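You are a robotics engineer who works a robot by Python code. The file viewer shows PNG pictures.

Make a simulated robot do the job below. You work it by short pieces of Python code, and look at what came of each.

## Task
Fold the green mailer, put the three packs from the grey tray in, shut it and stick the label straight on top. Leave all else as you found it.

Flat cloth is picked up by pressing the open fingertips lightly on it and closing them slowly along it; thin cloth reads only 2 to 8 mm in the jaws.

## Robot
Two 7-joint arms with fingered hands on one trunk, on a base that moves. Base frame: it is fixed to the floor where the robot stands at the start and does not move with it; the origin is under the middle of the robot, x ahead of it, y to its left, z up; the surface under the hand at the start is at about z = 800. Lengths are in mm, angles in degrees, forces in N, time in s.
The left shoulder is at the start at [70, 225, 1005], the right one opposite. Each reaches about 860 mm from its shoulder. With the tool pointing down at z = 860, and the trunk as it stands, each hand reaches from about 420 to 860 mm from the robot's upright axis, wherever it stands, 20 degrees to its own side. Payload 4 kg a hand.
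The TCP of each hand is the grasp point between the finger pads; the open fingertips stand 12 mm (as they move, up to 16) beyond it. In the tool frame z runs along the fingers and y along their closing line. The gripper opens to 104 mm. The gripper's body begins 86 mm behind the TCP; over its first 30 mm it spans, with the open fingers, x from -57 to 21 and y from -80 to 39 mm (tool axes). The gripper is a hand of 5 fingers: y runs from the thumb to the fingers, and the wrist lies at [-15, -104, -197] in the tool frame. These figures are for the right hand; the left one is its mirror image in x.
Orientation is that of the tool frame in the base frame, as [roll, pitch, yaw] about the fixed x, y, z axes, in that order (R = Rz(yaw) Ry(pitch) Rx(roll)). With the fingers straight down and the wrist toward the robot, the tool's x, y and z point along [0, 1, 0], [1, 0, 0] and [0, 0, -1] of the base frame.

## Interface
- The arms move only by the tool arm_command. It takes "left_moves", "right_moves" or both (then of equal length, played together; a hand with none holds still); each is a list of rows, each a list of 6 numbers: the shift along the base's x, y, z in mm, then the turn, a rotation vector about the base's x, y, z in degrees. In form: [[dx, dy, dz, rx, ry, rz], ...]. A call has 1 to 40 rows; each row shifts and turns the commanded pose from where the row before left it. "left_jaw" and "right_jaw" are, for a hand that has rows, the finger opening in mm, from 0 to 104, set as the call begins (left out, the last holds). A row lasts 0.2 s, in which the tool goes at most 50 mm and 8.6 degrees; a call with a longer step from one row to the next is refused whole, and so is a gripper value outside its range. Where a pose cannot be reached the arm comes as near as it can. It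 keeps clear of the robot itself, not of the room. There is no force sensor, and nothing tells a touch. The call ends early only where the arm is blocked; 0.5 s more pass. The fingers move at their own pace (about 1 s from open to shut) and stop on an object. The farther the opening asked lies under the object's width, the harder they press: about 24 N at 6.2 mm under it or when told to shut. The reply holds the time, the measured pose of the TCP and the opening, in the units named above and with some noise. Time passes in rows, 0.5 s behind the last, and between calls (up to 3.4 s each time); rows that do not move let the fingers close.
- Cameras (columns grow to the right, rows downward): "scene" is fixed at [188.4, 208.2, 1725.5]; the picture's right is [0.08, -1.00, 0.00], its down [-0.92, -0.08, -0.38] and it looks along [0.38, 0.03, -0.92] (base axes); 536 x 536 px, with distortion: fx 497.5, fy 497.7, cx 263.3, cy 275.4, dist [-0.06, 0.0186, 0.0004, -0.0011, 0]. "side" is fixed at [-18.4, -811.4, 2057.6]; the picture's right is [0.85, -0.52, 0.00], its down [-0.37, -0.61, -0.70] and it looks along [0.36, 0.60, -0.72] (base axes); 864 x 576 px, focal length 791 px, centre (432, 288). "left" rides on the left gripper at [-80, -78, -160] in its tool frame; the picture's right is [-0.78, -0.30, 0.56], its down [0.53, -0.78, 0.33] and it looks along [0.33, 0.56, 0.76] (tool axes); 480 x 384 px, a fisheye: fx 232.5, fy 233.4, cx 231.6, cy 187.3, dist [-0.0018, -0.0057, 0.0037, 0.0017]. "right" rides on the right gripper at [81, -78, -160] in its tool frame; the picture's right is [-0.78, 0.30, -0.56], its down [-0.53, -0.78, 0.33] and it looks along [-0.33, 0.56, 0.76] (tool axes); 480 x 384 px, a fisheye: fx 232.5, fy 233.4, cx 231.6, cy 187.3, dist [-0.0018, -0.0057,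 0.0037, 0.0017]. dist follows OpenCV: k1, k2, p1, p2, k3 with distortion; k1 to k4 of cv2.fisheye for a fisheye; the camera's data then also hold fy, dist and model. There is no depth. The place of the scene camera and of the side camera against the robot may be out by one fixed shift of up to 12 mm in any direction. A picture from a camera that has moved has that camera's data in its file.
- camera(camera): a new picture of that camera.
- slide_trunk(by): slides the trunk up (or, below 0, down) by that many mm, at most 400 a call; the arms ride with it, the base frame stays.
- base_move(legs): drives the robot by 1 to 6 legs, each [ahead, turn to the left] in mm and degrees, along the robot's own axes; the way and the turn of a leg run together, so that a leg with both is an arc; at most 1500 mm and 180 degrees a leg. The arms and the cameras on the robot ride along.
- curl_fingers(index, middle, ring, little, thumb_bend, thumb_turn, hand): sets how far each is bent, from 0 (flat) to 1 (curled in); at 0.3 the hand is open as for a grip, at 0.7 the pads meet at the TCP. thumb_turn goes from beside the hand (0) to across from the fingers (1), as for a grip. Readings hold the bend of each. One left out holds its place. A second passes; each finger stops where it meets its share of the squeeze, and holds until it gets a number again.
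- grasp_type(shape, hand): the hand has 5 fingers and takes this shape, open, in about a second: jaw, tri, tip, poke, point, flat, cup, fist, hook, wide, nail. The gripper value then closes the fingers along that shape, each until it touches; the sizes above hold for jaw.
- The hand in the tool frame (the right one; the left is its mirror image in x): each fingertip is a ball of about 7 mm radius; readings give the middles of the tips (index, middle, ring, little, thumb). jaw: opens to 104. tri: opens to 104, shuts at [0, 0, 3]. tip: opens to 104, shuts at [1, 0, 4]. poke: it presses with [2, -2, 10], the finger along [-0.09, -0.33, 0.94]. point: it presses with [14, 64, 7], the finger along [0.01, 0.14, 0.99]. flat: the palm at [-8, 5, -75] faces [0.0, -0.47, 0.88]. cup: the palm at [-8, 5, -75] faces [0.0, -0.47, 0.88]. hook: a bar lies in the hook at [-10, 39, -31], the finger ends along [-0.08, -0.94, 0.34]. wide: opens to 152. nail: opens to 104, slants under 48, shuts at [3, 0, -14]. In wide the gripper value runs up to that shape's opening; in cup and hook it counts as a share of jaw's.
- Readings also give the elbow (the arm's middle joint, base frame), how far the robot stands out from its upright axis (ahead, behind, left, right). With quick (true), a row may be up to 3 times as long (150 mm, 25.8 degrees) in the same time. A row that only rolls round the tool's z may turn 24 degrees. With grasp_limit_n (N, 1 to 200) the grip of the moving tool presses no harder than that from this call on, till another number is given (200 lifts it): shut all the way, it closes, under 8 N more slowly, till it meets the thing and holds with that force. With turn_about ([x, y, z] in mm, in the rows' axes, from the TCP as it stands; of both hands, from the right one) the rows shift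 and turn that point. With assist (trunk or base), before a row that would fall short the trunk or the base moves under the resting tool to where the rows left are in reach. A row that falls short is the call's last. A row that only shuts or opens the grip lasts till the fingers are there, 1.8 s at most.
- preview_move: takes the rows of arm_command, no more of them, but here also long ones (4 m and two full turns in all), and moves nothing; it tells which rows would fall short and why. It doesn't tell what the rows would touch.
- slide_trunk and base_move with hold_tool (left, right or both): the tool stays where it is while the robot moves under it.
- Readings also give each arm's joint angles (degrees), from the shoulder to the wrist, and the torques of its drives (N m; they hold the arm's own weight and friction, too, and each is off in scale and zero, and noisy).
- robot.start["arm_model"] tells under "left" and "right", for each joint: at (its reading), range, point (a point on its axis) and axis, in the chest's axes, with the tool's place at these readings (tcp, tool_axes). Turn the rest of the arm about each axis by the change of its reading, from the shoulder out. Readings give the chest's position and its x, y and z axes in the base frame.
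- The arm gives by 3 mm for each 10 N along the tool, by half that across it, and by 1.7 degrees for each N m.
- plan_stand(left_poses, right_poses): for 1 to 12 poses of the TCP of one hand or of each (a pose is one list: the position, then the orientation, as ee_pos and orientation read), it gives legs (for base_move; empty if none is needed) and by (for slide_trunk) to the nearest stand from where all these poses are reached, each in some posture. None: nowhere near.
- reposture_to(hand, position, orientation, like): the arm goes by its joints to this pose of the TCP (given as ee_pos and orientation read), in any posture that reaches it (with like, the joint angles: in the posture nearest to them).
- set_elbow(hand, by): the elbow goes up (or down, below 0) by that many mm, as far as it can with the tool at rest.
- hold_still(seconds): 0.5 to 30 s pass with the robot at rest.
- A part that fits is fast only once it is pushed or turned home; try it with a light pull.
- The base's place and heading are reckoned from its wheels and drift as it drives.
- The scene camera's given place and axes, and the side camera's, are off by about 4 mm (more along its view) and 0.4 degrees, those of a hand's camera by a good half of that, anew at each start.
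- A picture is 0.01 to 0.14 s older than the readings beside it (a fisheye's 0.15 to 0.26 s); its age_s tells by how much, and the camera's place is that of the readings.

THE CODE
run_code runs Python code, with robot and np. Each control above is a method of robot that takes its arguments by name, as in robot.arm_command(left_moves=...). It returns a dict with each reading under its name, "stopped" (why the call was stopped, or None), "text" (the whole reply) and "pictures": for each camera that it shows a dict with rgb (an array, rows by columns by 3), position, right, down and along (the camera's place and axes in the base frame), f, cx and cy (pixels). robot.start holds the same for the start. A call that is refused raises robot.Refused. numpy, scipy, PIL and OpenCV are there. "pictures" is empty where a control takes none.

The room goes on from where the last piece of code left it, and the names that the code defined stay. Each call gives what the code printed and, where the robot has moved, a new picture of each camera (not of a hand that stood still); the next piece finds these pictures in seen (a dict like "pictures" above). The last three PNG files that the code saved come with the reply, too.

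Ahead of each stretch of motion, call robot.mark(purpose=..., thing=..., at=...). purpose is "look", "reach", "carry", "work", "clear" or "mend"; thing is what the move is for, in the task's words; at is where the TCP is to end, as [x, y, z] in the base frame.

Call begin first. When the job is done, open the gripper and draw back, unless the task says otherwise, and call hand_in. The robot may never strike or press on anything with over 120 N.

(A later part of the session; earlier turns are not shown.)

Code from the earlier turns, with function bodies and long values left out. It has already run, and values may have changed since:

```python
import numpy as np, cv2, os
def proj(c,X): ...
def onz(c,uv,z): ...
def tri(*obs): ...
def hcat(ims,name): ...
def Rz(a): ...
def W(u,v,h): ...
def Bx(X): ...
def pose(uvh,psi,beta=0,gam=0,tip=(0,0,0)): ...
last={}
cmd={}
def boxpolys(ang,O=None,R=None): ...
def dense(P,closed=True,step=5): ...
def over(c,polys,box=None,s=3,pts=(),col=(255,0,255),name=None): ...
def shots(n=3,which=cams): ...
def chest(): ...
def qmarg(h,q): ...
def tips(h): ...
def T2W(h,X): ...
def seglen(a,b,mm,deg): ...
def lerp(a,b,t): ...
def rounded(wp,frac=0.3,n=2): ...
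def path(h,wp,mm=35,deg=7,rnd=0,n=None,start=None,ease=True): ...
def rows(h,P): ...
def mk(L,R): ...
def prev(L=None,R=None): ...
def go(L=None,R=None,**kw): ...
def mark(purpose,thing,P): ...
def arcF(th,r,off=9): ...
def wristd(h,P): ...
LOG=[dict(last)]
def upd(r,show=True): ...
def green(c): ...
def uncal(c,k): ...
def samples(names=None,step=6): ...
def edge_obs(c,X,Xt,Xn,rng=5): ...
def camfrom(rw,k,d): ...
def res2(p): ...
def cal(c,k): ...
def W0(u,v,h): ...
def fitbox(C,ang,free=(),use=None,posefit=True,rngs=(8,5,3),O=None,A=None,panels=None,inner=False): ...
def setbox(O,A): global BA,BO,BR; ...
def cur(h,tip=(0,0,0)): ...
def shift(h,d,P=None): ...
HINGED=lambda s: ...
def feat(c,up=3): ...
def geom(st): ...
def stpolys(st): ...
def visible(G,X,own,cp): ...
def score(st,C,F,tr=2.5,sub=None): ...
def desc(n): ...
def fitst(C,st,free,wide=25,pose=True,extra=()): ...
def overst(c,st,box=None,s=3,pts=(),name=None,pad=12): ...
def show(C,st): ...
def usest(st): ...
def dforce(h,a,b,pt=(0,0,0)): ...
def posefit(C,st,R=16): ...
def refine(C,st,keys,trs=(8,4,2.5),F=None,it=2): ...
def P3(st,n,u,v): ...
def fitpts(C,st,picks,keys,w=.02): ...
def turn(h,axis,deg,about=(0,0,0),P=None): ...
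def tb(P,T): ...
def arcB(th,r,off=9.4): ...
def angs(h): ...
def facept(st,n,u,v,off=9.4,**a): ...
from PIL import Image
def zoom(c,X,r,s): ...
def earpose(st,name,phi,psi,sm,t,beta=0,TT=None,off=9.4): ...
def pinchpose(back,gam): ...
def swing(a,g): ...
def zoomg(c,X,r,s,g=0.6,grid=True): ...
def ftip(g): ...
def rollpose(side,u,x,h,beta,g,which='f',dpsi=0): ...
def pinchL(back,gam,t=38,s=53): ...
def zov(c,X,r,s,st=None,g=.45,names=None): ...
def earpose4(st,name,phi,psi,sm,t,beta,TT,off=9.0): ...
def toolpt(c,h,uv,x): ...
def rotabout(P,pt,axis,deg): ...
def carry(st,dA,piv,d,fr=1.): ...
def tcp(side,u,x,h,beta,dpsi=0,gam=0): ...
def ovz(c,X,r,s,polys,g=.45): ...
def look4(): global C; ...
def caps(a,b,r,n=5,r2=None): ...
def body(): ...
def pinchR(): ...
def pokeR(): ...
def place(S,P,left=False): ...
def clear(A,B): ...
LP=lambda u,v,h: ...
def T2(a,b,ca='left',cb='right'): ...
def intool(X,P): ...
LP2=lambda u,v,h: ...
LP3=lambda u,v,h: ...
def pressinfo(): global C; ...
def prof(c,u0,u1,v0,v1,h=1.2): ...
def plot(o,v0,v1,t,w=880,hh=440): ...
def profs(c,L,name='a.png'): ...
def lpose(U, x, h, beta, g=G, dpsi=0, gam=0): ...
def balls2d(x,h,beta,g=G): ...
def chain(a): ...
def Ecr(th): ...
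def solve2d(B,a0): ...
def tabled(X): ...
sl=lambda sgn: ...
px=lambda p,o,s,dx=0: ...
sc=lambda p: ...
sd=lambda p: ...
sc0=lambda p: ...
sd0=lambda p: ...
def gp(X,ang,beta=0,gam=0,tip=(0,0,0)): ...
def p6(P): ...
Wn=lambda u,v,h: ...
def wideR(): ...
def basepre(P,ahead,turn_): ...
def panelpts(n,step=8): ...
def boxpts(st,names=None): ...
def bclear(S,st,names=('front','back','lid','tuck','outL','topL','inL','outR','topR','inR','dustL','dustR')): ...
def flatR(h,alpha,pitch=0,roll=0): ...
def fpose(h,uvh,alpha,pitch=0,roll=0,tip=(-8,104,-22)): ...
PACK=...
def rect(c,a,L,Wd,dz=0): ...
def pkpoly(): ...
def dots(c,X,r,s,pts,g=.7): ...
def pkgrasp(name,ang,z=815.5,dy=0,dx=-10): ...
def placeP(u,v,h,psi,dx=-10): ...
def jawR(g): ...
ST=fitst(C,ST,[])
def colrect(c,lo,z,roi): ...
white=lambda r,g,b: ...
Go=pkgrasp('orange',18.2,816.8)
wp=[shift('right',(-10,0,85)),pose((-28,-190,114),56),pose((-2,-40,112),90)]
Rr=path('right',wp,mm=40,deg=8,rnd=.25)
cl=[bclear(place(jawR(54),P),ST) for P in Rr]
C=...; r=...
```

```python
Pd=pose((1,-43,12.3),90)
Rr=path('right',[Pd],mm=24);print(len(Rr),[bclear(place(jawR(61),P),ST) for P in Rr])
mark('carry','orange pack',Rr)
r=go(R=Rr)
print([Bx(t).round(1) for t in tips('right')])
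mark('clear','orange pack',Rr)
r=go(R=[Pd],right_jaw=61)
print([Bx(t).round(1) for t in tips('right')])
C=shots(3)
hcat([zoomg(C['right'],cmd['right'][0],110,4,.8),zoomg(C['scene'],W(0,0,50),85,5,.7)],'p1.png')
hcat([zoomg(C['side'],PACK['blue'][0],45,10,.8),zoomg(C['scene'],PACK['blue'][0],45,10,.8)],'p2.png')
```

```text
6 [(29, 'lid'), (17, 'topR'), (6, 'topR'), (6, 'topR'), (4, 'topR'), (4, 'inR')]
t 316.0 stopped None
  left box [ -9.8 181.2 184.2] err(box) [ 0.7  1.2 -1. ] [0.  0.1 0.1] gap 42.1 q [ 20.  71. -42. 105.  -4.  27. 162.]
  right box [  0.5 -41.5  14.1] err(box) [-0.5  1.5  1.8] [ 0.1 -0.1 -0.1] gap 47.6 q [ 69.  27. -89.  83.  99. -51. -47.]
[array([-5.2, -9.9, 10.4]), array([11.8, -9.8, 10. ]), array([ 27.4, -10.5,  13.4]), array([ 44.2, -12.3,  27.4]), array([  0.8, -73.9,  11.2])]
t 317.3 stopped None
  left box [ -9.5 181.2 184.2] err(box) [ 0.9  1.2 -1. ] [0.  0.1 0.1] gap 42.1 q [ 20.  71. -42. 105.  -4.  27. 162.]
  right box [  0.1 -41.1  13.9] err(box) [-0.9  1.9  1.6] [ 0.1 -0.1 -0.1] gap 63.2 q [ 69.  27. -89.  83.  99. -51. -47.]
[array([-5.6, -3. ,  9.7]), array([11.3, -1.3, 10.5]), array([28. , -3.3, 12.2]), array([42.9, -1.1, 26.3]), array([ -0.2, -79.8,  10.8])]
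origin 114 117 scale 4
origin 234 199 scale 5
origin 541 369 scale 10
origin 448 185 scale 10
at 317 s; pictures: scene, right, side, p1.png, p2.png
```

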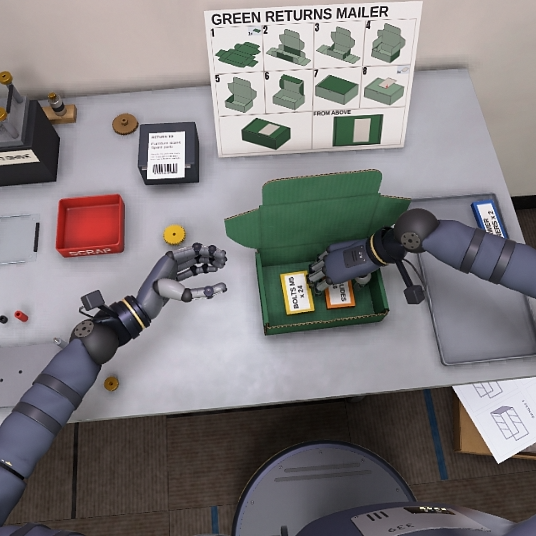

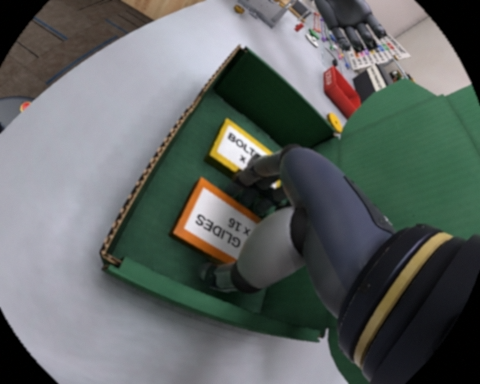

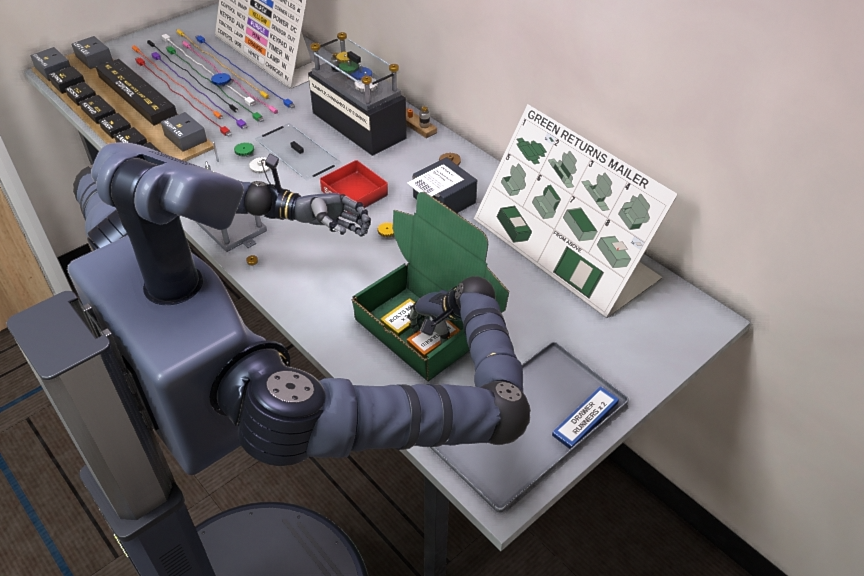

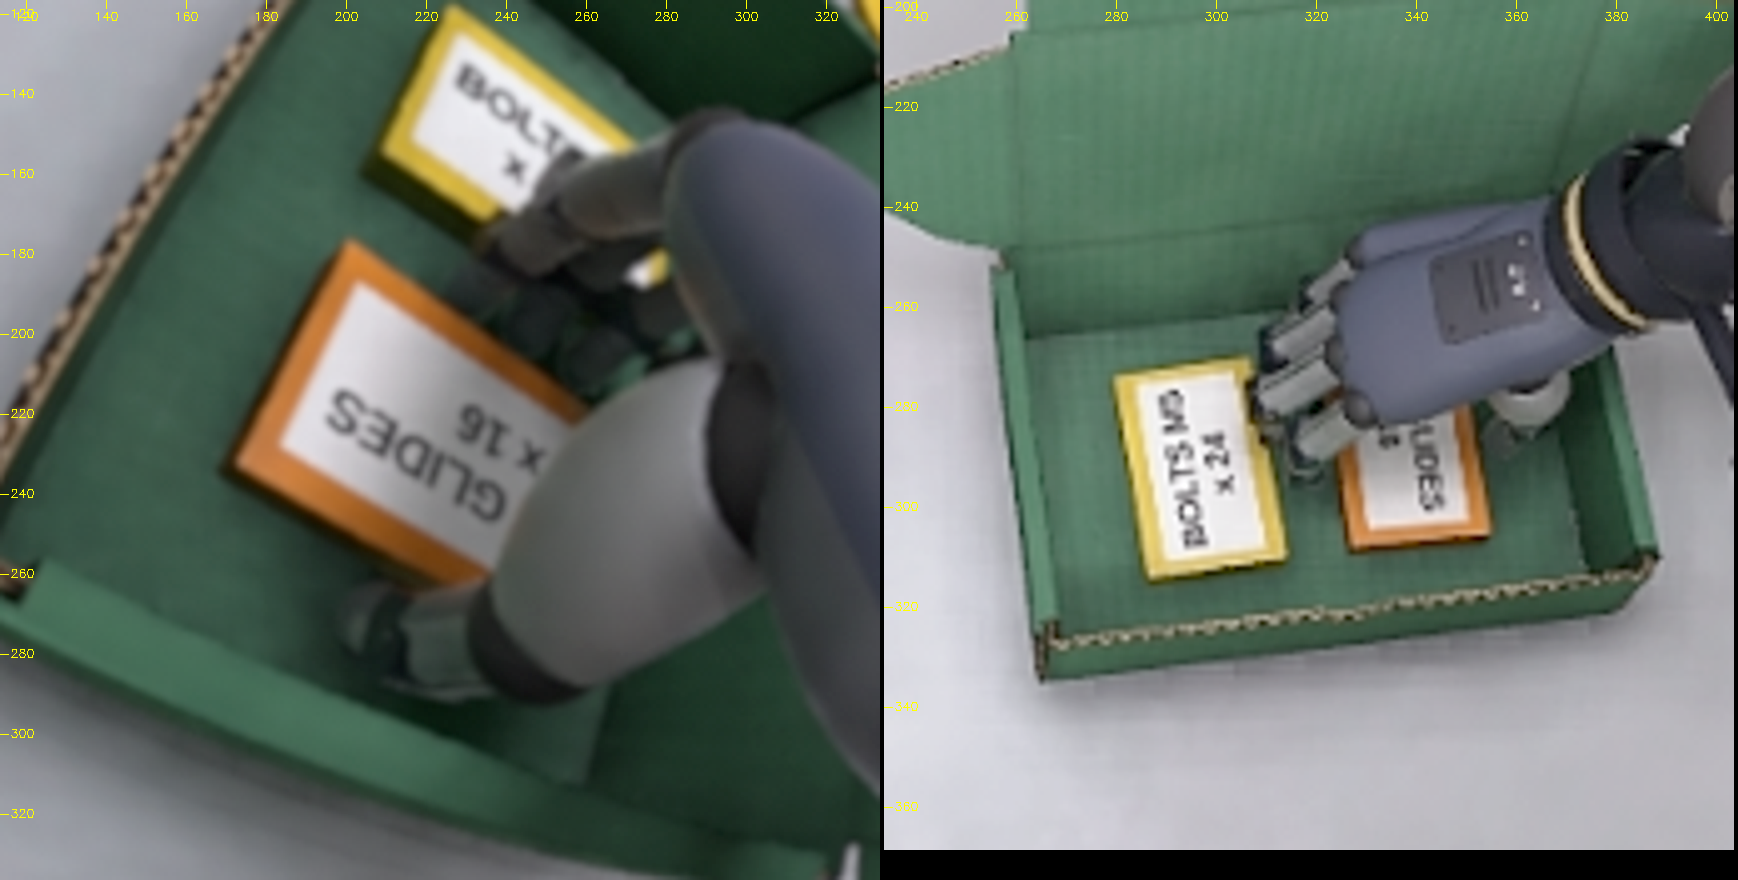

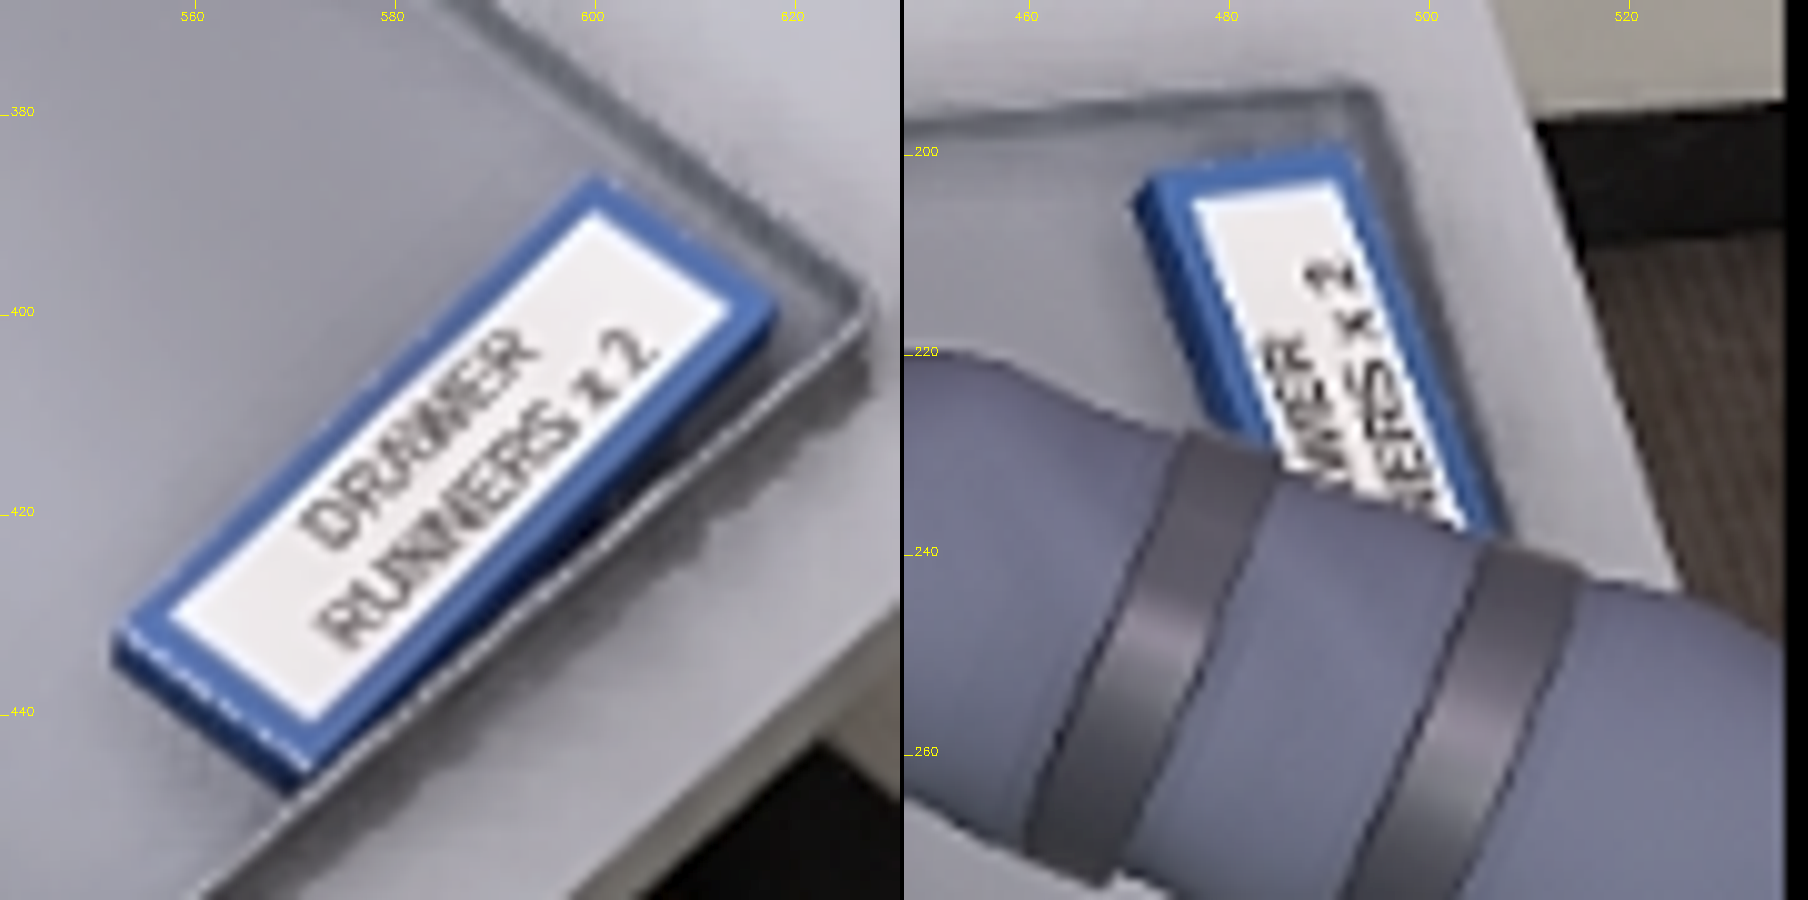

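```python
def bpose(v,z,u=0): c=PACK['blue'][0];p=c+Rz(14.1)@np.array([u,v,0]);return gp([p[0],p[1],z],104.1)
wp=[pose((-2,-42,115),90),pose((-2,-225,112),91),bpose(8,862)]
Rr=path('right',wp,mm=42,deg=8,rnd=.25);cl=[bclear(place(jawR(62),P),ST) for P in Rr];print(len(Rr),cl)
r=prev(None,Rr+path('right',[bpose(8,825),bpose(26,816)],start=Rr[-1]))
if 'short' not in r['text'] and min(c[0] for c in cl[2:])>8:
    mark('reach','blue pack',Rr)
    r=go(R=Rr)
    C=shots(3,['right','side','scene'])
    hcat([ovz(C['right'],PACK['blue'][0],90,5,pkpoly()[2:3],.8),zoomg(C['side'],PACK['blue'][0],45,10,.8)],'p1.png')
    print(((tips('right')-PACK['blue'][0])@Rz(14.1)).round(1))
```

```text
12 [(4, 'topR'), (9, 'topR'), (19, 'topR'), (31, 'lid'), (30, 'topR'), (29, 'dustR'), (24, 'dustR'), (36, 'dustR'), (66, 'dustR'), (100, 'dustR'), (138, 'dustR'), (156, 'dustR')]
PREVIEW: every row is in reach
right fingertips at the last pose, as now bent (base frame): [[675.0, -170.0, 812.0], [691.0, -164.0, 812.0], [708.0, -161.0, 815.0], [722.0, -156.0, 828.0], [699.0, -243.0, 813.0]]
t 320.2 stopped None
  left box [-10.  180.  184.8] err(box) [ 0.4  0.  -0.4] [0.  0.1 0.1] gap 42.1 q [ 20.  71. -42. 105.  -4.  27. 162.]
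  right box [  88.8 -375.5   58.3] err(box) [ 1.6  3.  -1.3] [-0.1  0.2  0.1] gap 61.5 q [  74.   37.  -77.   35.  116.  -88. -101.]
origin 108 153 scale 5
origin 541 369 scale 10
[[ -4.2  49.   38.2]
 [ 12.1  49.3  37.9]
 [ 29.4  48.8  40.4]
 [ 44.5  51.1  54.5]
 [  2.2 -26.8  40. ]]
at 320 s; pictures: scene, right, side, p1.png
```

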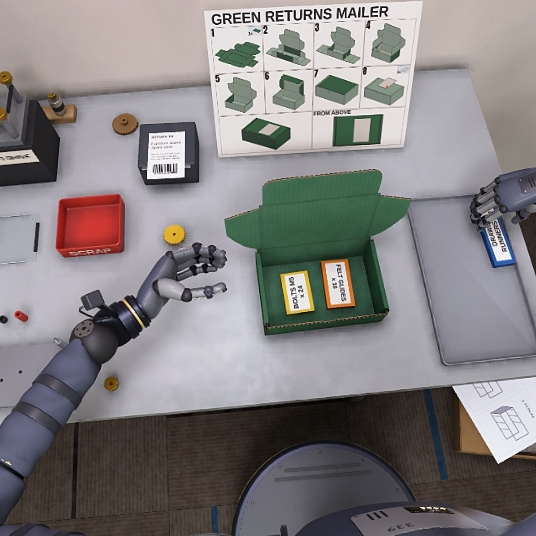

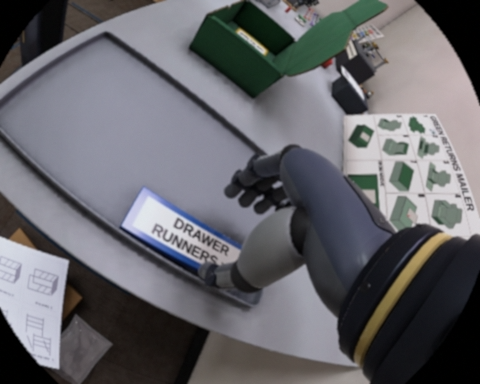

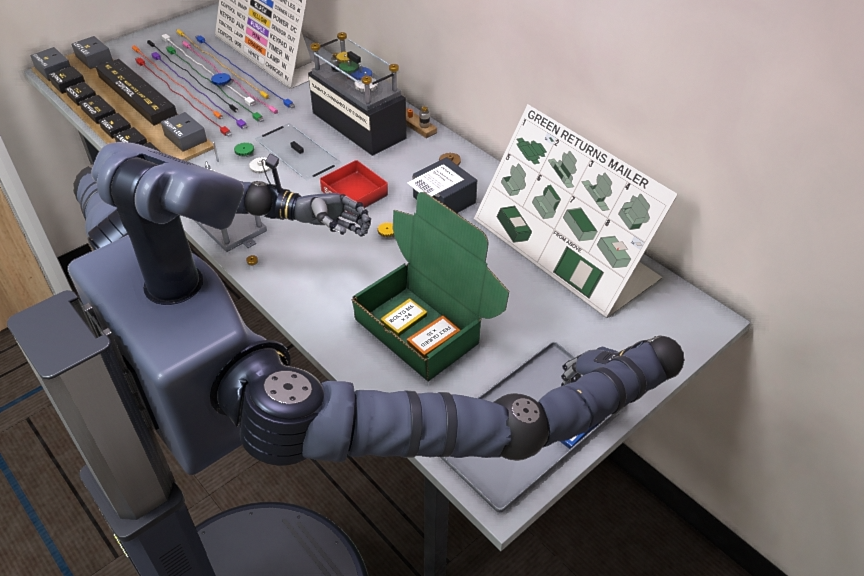

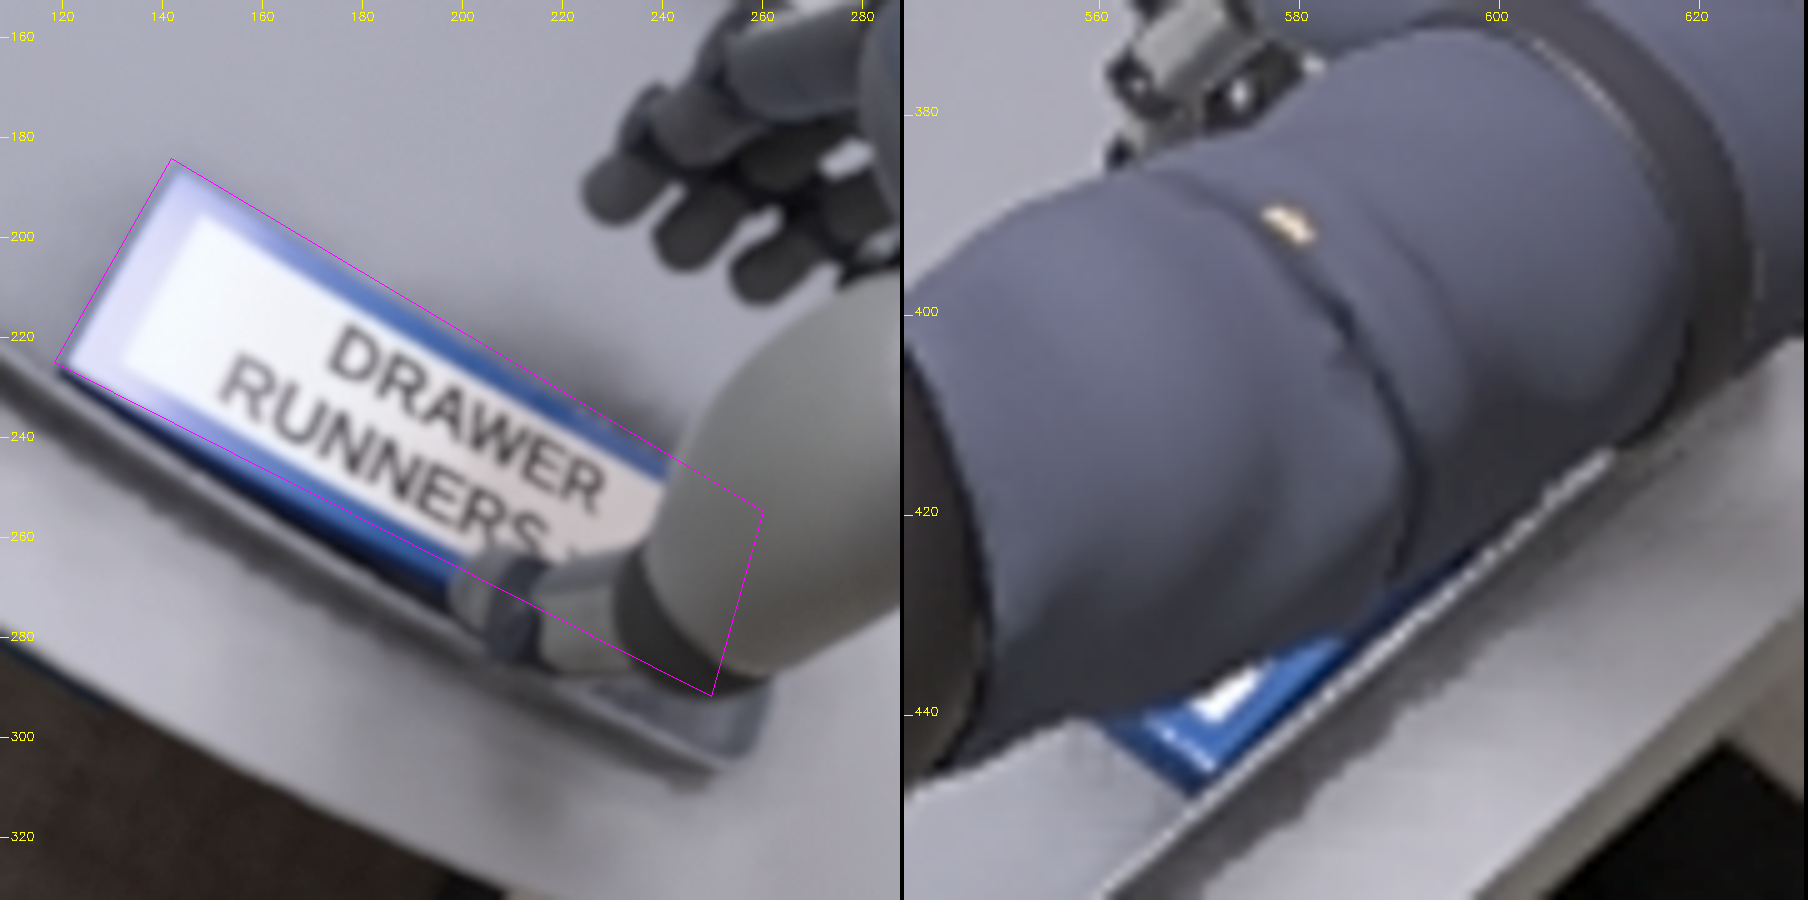

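```python
Rr=path('right',[bpose(0.5,829,-1.5)],n=3)+[bpose(1,826,-1.5),bpose(4,825.2,-1.5),bpose(8,824,-1.5),bpose(12,821.5,-1.5),bpose(16,818.5,-1.5),bpose(19,817,-1.5)]
mark('reach','blue pack',Rr)
r=go(R=Rr)
C=shots(3,['right','side','scene'])
hcat([ovz(C['right'],PACK['blue'][0],100,4,pkpoly()[2:3],.8),ovz(C['scene'],PACK['blue'][0],45,9,pkpoly()[2:3],.8)],'p1.png')
print(((tips('right')-PACK['blue'][0])@Rz(14.1)).round(1))
```

```text
t 322.6 stopped None
  left box [-10.4 179.7 185.2] err(box) [ 0.  -0.3  0. ] [0.  0.1 0.1] gap 42.1 q [ 20.  71. -42. 105.  -4.  27. 162.]
  right box [  85.6 -368.    13.7] err(box) [ 0.4 -0.5 -0.9] [-0.1 -0.  -0.2] gap 59.1 q [  70.   34.  -79.   31.  118.  -84. -105.]
origin 121 148 scale 4
origin 448 185 scale 9
[[ -6.8  56.6  -6.5]
 [  9.5  56.9  -6.7]
 [ 26.8  56.2  -4.1]
 [ 41.8  58.5  10. ]
 [ -1.3 -15.9  -4.9]]
at 323 s; pictures: scene, right, side, p1.png
```

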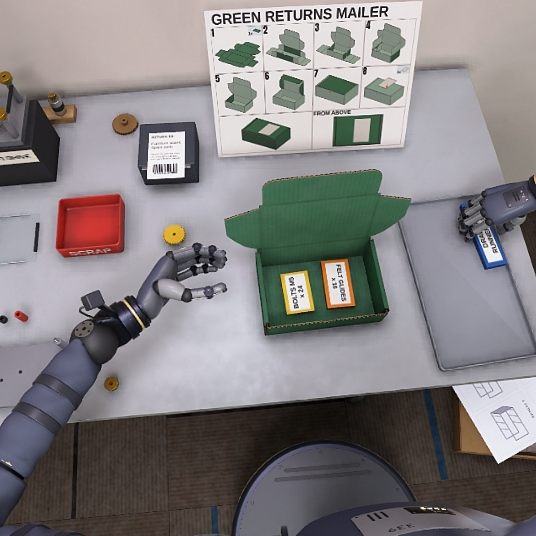

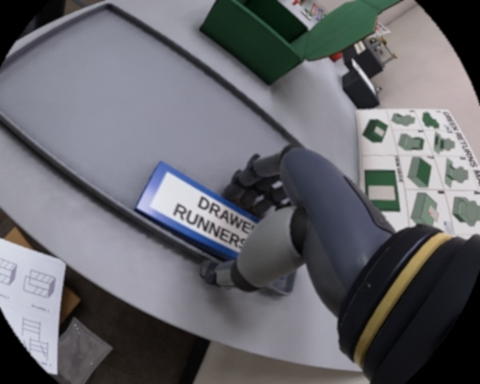

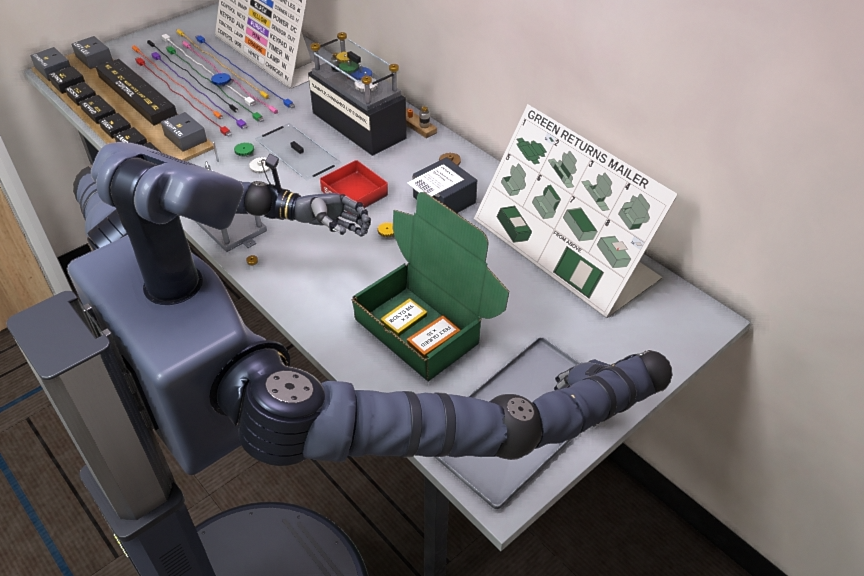

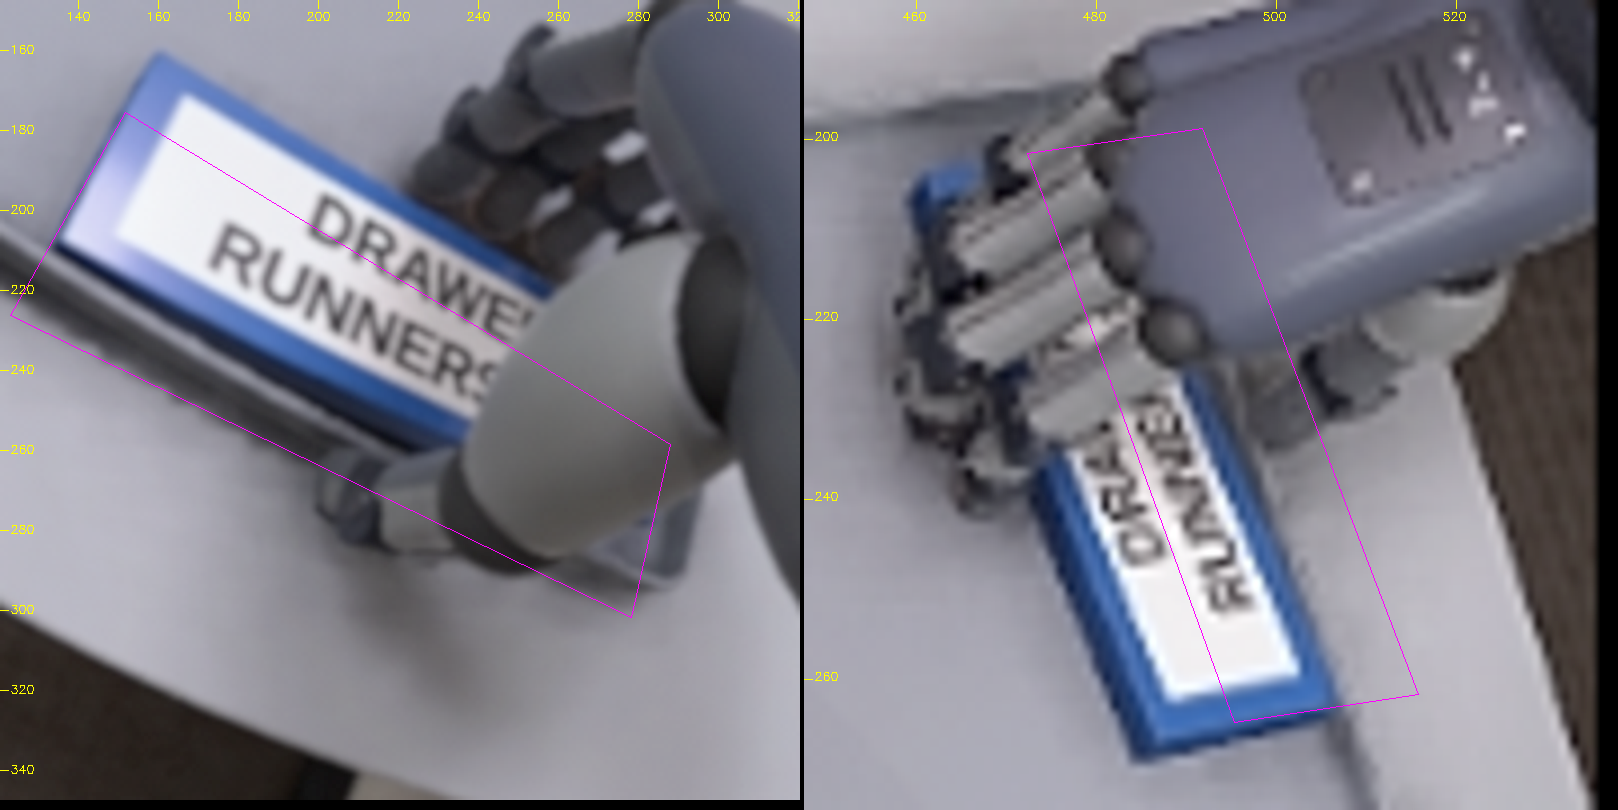

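```python
C=shots(4,['right','side','scene'])
a=Image.fromarray(C['right']['rgb']).crop((0,0,320,320)).resize((960,960),Image.BICUBIC)
b=Image.fromarray(C['scene']['rgb']).crop((390,180,536,380)).resize((730,1000),Image.BICUBIC)
hcat([np.array(a),np.array(b)],'p1.png')
hcat([zoomg(C['side'],[560,-200,810],105,5,.8)],'p2.png')
```

```text
origin 413 331 scale 5
at 323 s; pictures: p1.png, p2.png
```

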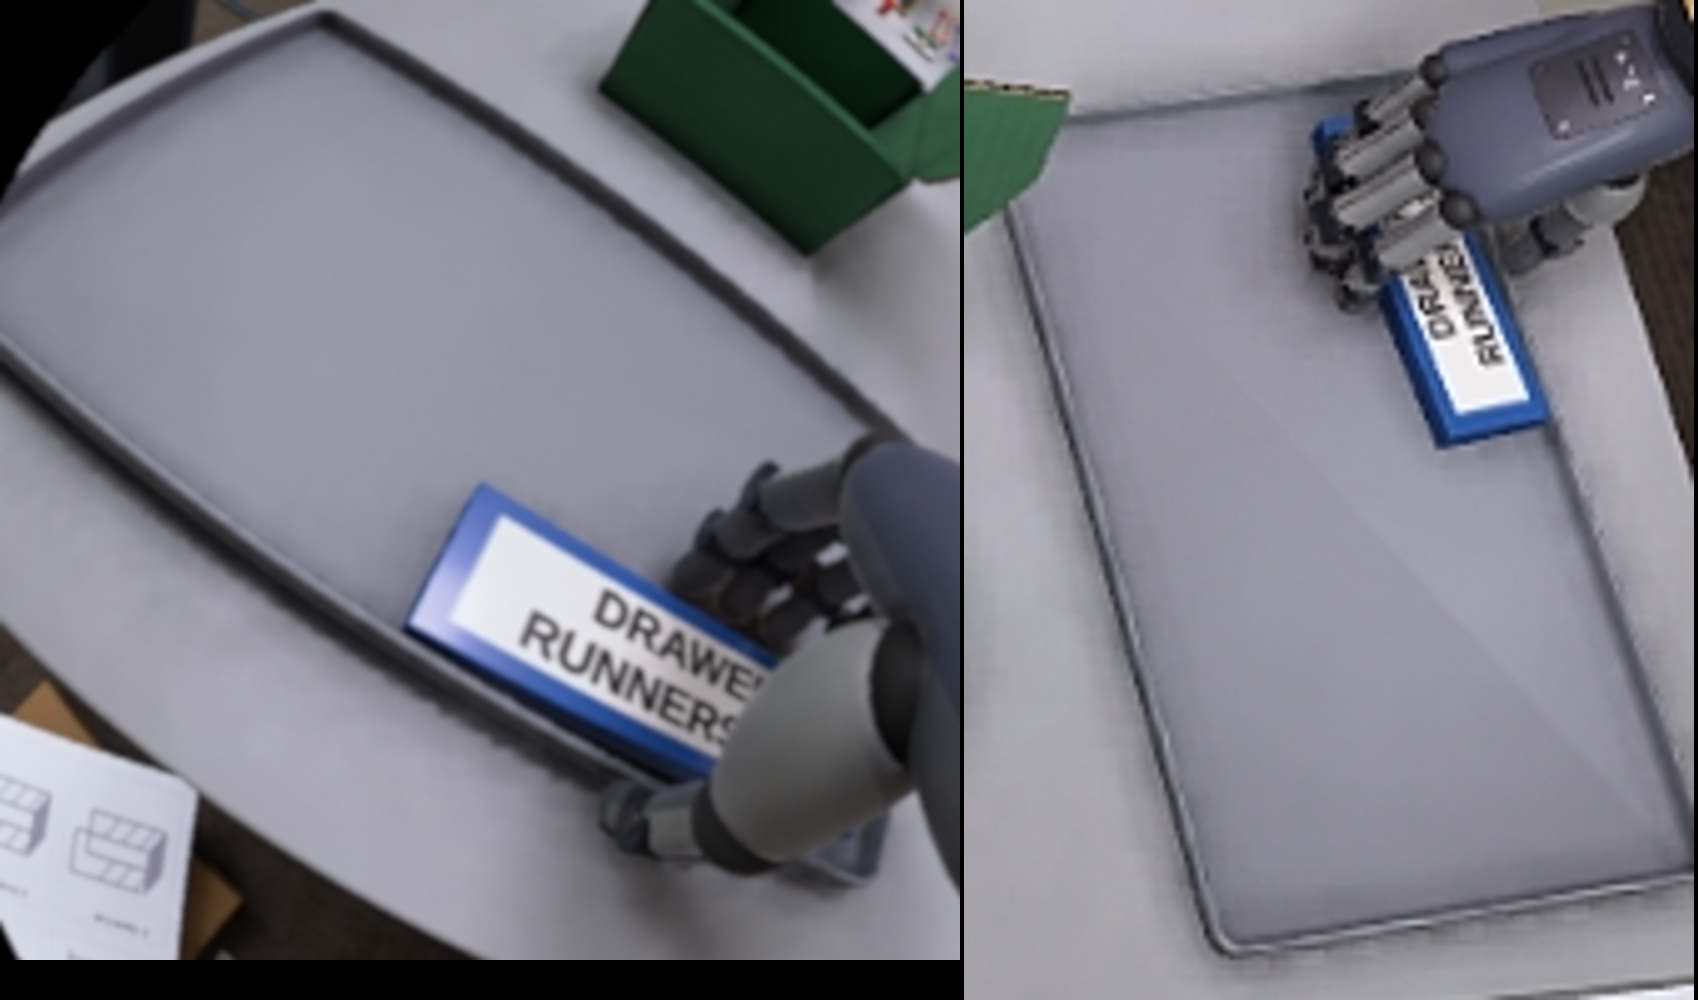

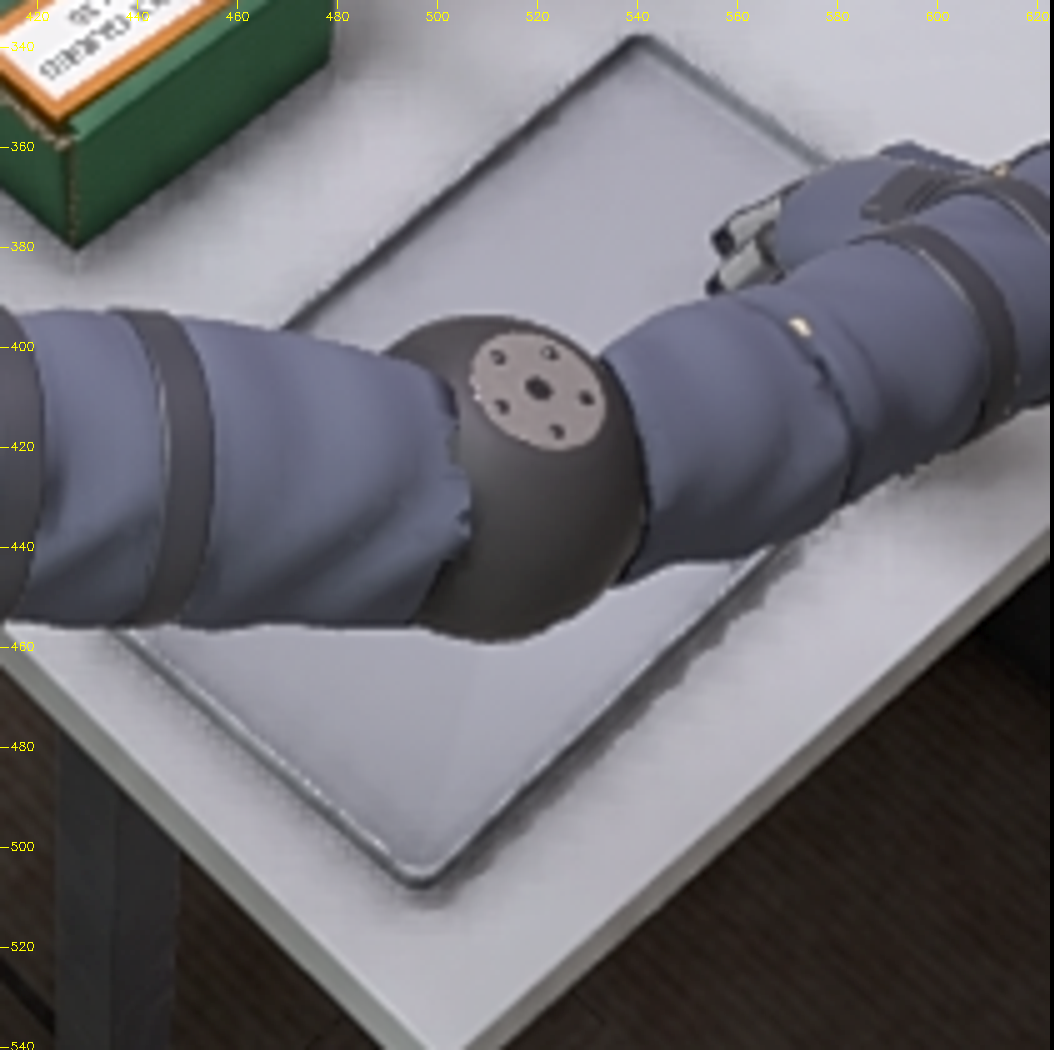

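```python
rc=lambda p:px(p,(0,0),3);sn=lambda p:px(p,(390,180),5,964);sdd=lambda p:px(p,(413,331),5)
Xs=[]
for a,b in [((500,515),(1457,413)),((449,617),(1531,398)),((485,484),(1446,434)),((407,624),(1549,418))]:
    x,e=tri((C['right'],rc(a)),(C['scene'],sn(b)));print(x.round(1),e);Xs.append(x)
print(np.linalg.norm(Xs[0]-Xs[1]),np.linalg.norm(Xs[2]-Xs[3]))
zt=np.mean([x[2] for x in Xs])
cb=PACK['blue'][0];Rb=Rz(14.1);F=lambda X:((np.ravel(X)-cb)@Rb).round(1)
print('pack near corners',F(Xs[2]),F(Xs[3]))
print('left edge',[F(onz(C['right'],rc(p),zt)) for p in [(485,484),(660,590),(775,655)]])
print('right edge',[F(onz(C['right'],rc(p),zt)) for p in [(407,624),(540,700),(660,762)]])
for z in (810,813,816,819):
    print(z,'right',[F(onz(C['right'],rc(p),z)) for p in [(100,425),(200,508),(400,640),(600,760),(850,882)]])
    print('   scene',[F(onz(C['scene'],sn(p),z)) for p in [(1690,800),(1625,600),(1563,430)]],'side',[F(onz(C['side'],sdd(p),z)) for p in [(450,860),(600,698),(735,562)]])
print(F(tips('right')[4]),[F(t) for t in tips('right')[:3]])
```

```text
[ 623.3 -214.6  816.1] [array([0.5, 0.2]), array([0.1, 0.2])]
[ 632.4 -245.6  817.1] [array([0.5, 0.1]), array([0.1, 0.2])]
[ 614.3 -210.2  814.3] [array([0.6, 0.2]), array([0.1, 0.2])]
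[ 625.9 -253.6  814. ] [array([0., 0.]), array([0., 0.])]
32.232254011929896 44.936547480524936
pack near corners [-73.7  40.3  -4. ] [-73.   -4.6  -4.3]
left edge [array([-74.2,  39.5,  -3. ]), array([-16.2,  42.1,  -3. ]), array([27.9, 45.1, -3. ])]
right edge [array([-73.1,  -5.1,  -3. ]), array([-35.3,  -4.4,  -3. ]), array([ 1.8, -3.6, -3. ])]
810 right [array([-170. ,   -6.8,   -8.3]), array([-132.8,   -8.2,   -8.3]), array([-72.5,  -7.8,  -8.3]), array([-12.4,  -9.2,  -8.3]), array([ 85.8, -10.5,  -8.3])]
   scene [array([-234.5,   -7.7,   -8.3]), array([-152.2,  -10.7,   -8.3]), array([-77.7, -11. ,  -8.3])] side [array([-247.5,   -5.6,   -8.3]), array([-160.7,   -1.7,   -8.3]), array([-80.9,  -0.6,  -8.3])]
813 right [array([-168.4,   -7.8,   -5.3]), array([-131.8,   -9.2,   -5.3]), array([-72.6,  -8.7,  -5.3]), array([-13.6, -10.1,  -5.3]), array([ 82.8, -11.4,  -5.3])]
   scene [array([-235. ,   -5.9,   -5.3]), array([-152.9,   -8.9,   -5.3]), array([-78.7,  -9.2,  -5.3])] side [array([-248.9,   -6.6,   -5.3]), array([-162.3,   -2.7,   -5.3]), array([-82.7,  -1.6,  -5.3])]
816 right [array([-166.7,   -8.8,   -2.3]), array([-130.8,  -10.1,   -2.3]), array([-72.8,  -9.7,  -2.3]), array([-14.8, -11. ,  -2.3]), array([ 79.8, -12.3,  -2.3])]
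   scene [array([-235.5,   -4.1,   -2.3]), array([-153.7,   -7.1,   -2.3]), array([-79.7,  -7.3,  -2.3])] side [array([-250.4,   -7.5,   -2.3]), array([-163.9,   -3.6,   -2.3]), array([-84.5,  -2.5,  -2.3])]
819 right [array([-165.1,   -9.7,    0.7]), array([-129.9,  -11. ,    0.7]), array([-72.9, -10.6,   0.7]), array([-16. , -11.9,   0.7]), array([ 76.8, -13.2,   0.7])]
   scene [array([-236. ,   -2.3,    0.7]), array([-154.5,   -5.3,    0.7]), array([-80.7,  -5.5,   0.7])] side [array([-251.8,   -8.5,    0.7]), array([-165.6,   -4.6,    0.7]), array([-86.3,  -3.5,   0.7])]
[ -1.3 -15.9  -4.9] [array([-6.8, 56.6, -6.5]), array([ 9.5, 56.9, -6.7]), array([26.8, 56.2, -4.1])]
at 323 s; pictures: none, as the robot has not moved
```

```python
def bt(v,z,beta,g,u=-0.5,which=-1,ang=105.5):
    p=cb+Rb@np.array([u,v,0]);return gp([p[0],p[1],z],ang,beta,tip=(0,which*(g+15)/2,3))
Pt=bt(-9.5,818.8,-5,90)
Pu=bt(-9.5,830,-5,90)
Rr=[lerp(cmd['right'],(cmd['right'][0]+np.array([0,0,10.]),cmd['right'][1]),1),lerp((cmd['right'][0]+np.array([0,0,13.]),cmd['right'][1]),Pu,.55),Pu,lerp(Pu,Pt,.5),lerp(Pu,Pt,.85),Pt]
print([F(P[0]) for P in Rr])
n0=len(LOG)-1
mark('mend','blue pack',Rr)
r=go(R=Rr,right_jaw=90)
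print([F(t) for t in tips('right')],dforce('right',LOG[n0],LOG[-1])[0])
C=shots(3,['right','side','scene'])
PACK['blue2']=(cb+Rb@np.array([.8,19,-1.5]),15.7,148.7,44.5)
hcat([ovz(C['right'],PACK['blue2'][0],100,4,[(rect(*PACK['blue2']),(255,0,255))],.8),ovz(C['scene'],PACK['blue2'][0],45,9,[(rect(*PACK['blue2']),(255,0,255))],.8)],'p1.png')
```

```text
[array([-1.5, 19. ,  8.7]), array([-1.7, 32.2, 10.8]), array([-1.8, 43. , 10.1]), array([-1.8, 43. ,  4.5]), array([-1.8, 43. ,  0.6]), array([-1.8, 43. , -1.1])]
t 324.3 stopped None
  left box [-10.5 179.9 185.1] err(box) [-0.1 -0.1 -0.1] [0. 0. 0.] gap 42.1 q [ 20.  71. -42. 105.  -4.  27. 162.]
  right box [  83.6 -341.6   17.8] err(box) [-0.3  2.   3. ] [ 0.  -0.3  0. ] gap 90.9 q [ 71.  37. -80.  44. 113. -79. -96.]
[array([-9.3, 97. , -7. ]), array([ 8.2, 96.2, -6.7]), array([24.4, 97.4, -3.1]), array([39.6, 98.3, 13.7]), array([-0.7, -9.1,  3.3])] [ 0.7 -1.1 -5.3]
origin 111 154 scale 4
origin 439 187 scale 9
at 324 s; pictures: scene, right, side, p1.png
```

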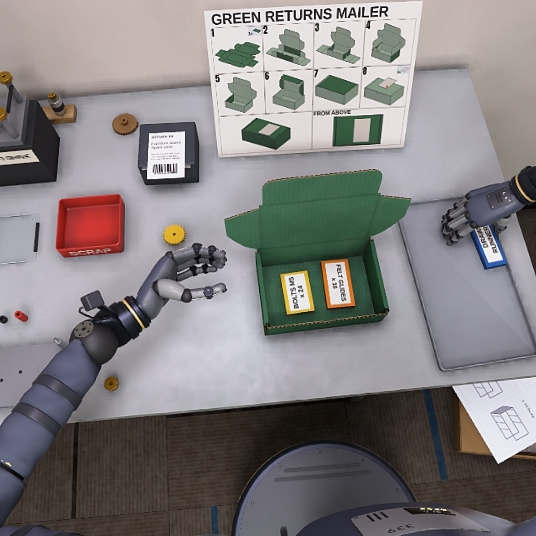

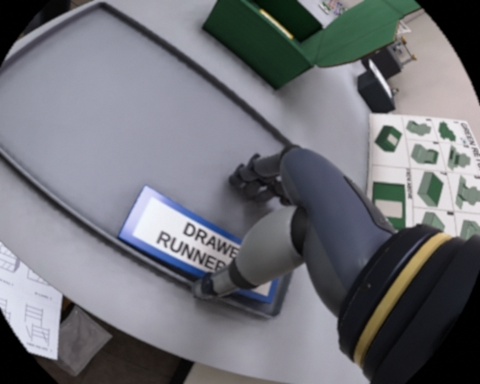

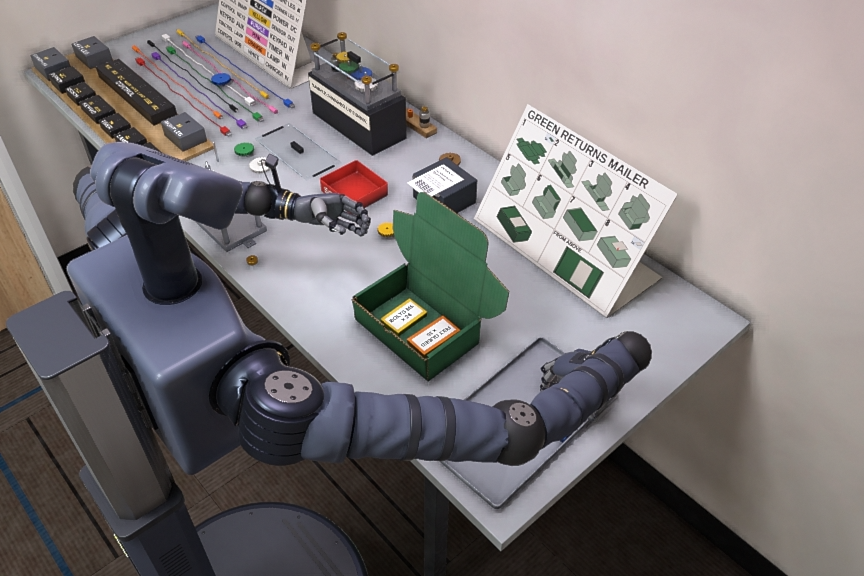

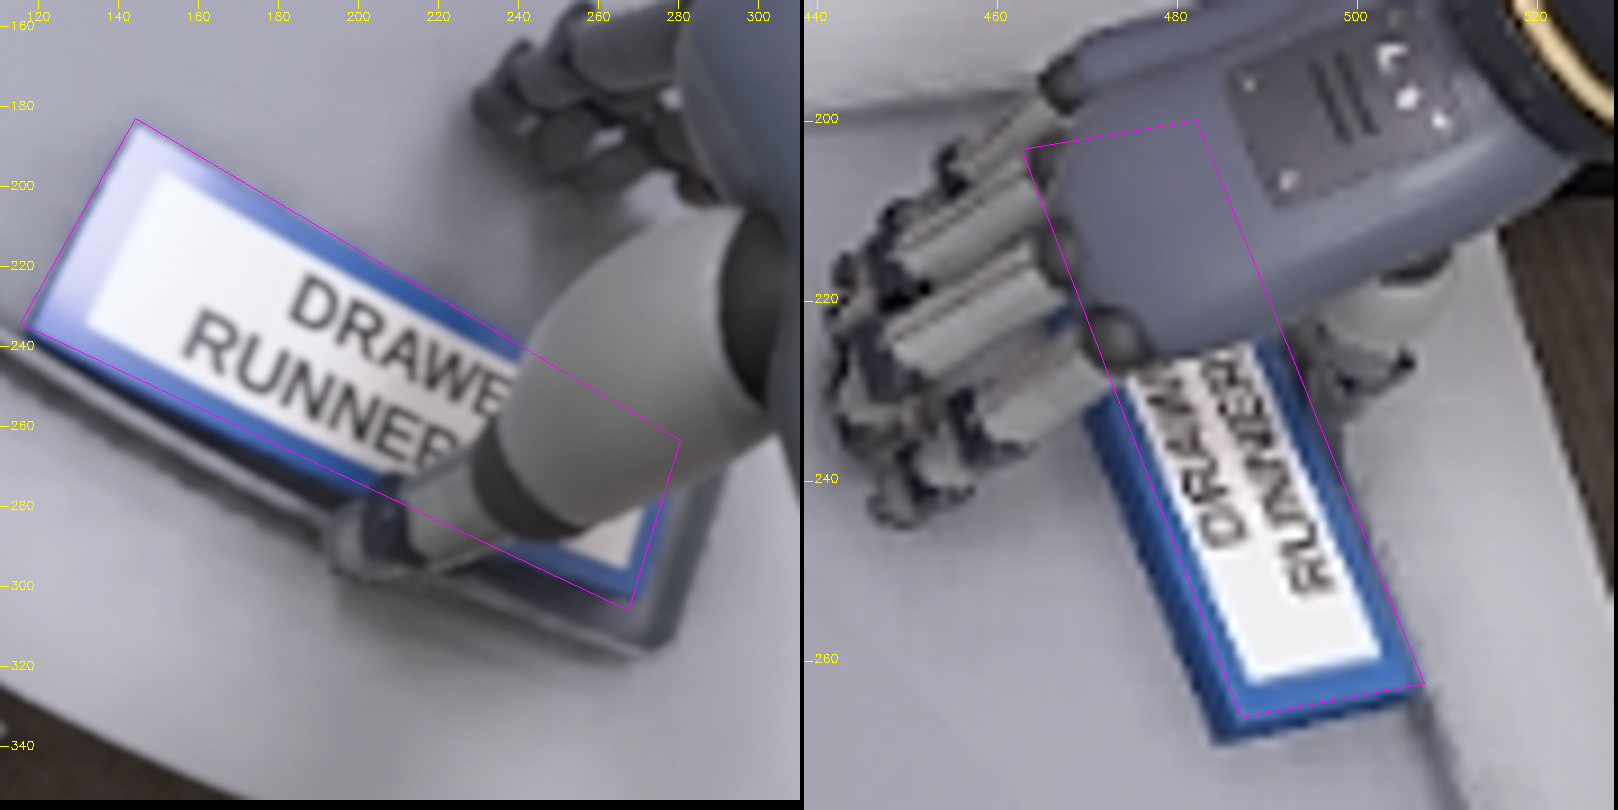

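```python
P1=bt(-9.5,818.6,-6,90);P1=(P1[0]+Rb@np.array([0,-5.,0]),P1[1])
Rr=path('right',[P1],n=3,ease=False)+[P1]
mark('mend','blue pack',Rr)
r=go(R=Rr,right_jaw=66)
print([F(t) for t in tips('right')],dforce('right',LOG[n0],LOG[-1])[0])
C=shots(3,['right','side','scene'])
hcat([ovz(C['right'],PACK['blue2'][0],100,4,[(rect(*PACK['blue2']),(255,0,255))],.8),ovz(C['scene'],PACK['blue2'][0],45,9,[(rect(*PACK['blue2']),(255,0,255))],.8)],'p1.png')
```

```text
t 325.6 stopped None
  left box [-10.6 180.2 184.9] err(box) [-0.2  0.2 -0.3] [0. 0. 0.] gap 42.1 q [ 20.  71. -42. 105.  -4.  27. 162.]
  right box [  86.3 -348.8   17.4] err(box) [ 2.2 -0.2  3.7] [-0.4 -0.  -0.4] gap 69.0 q [ 71.  37. -81.  43. 113. -79. -96.]
[array([-6.1, 78.7, -6.4]), array([10.2, 78.3, -7.1]), array([27.3, 78.2, -4.4]), array([40.7, 81.6,  9.3]), array([ 1.9, -4. ,  2.9])] [ 0.4  3.  -9.4]
origin 115 147 scale 4
origin 439 187 scale 9
at 326 s; pictures: scene, right, side, p1.png
```

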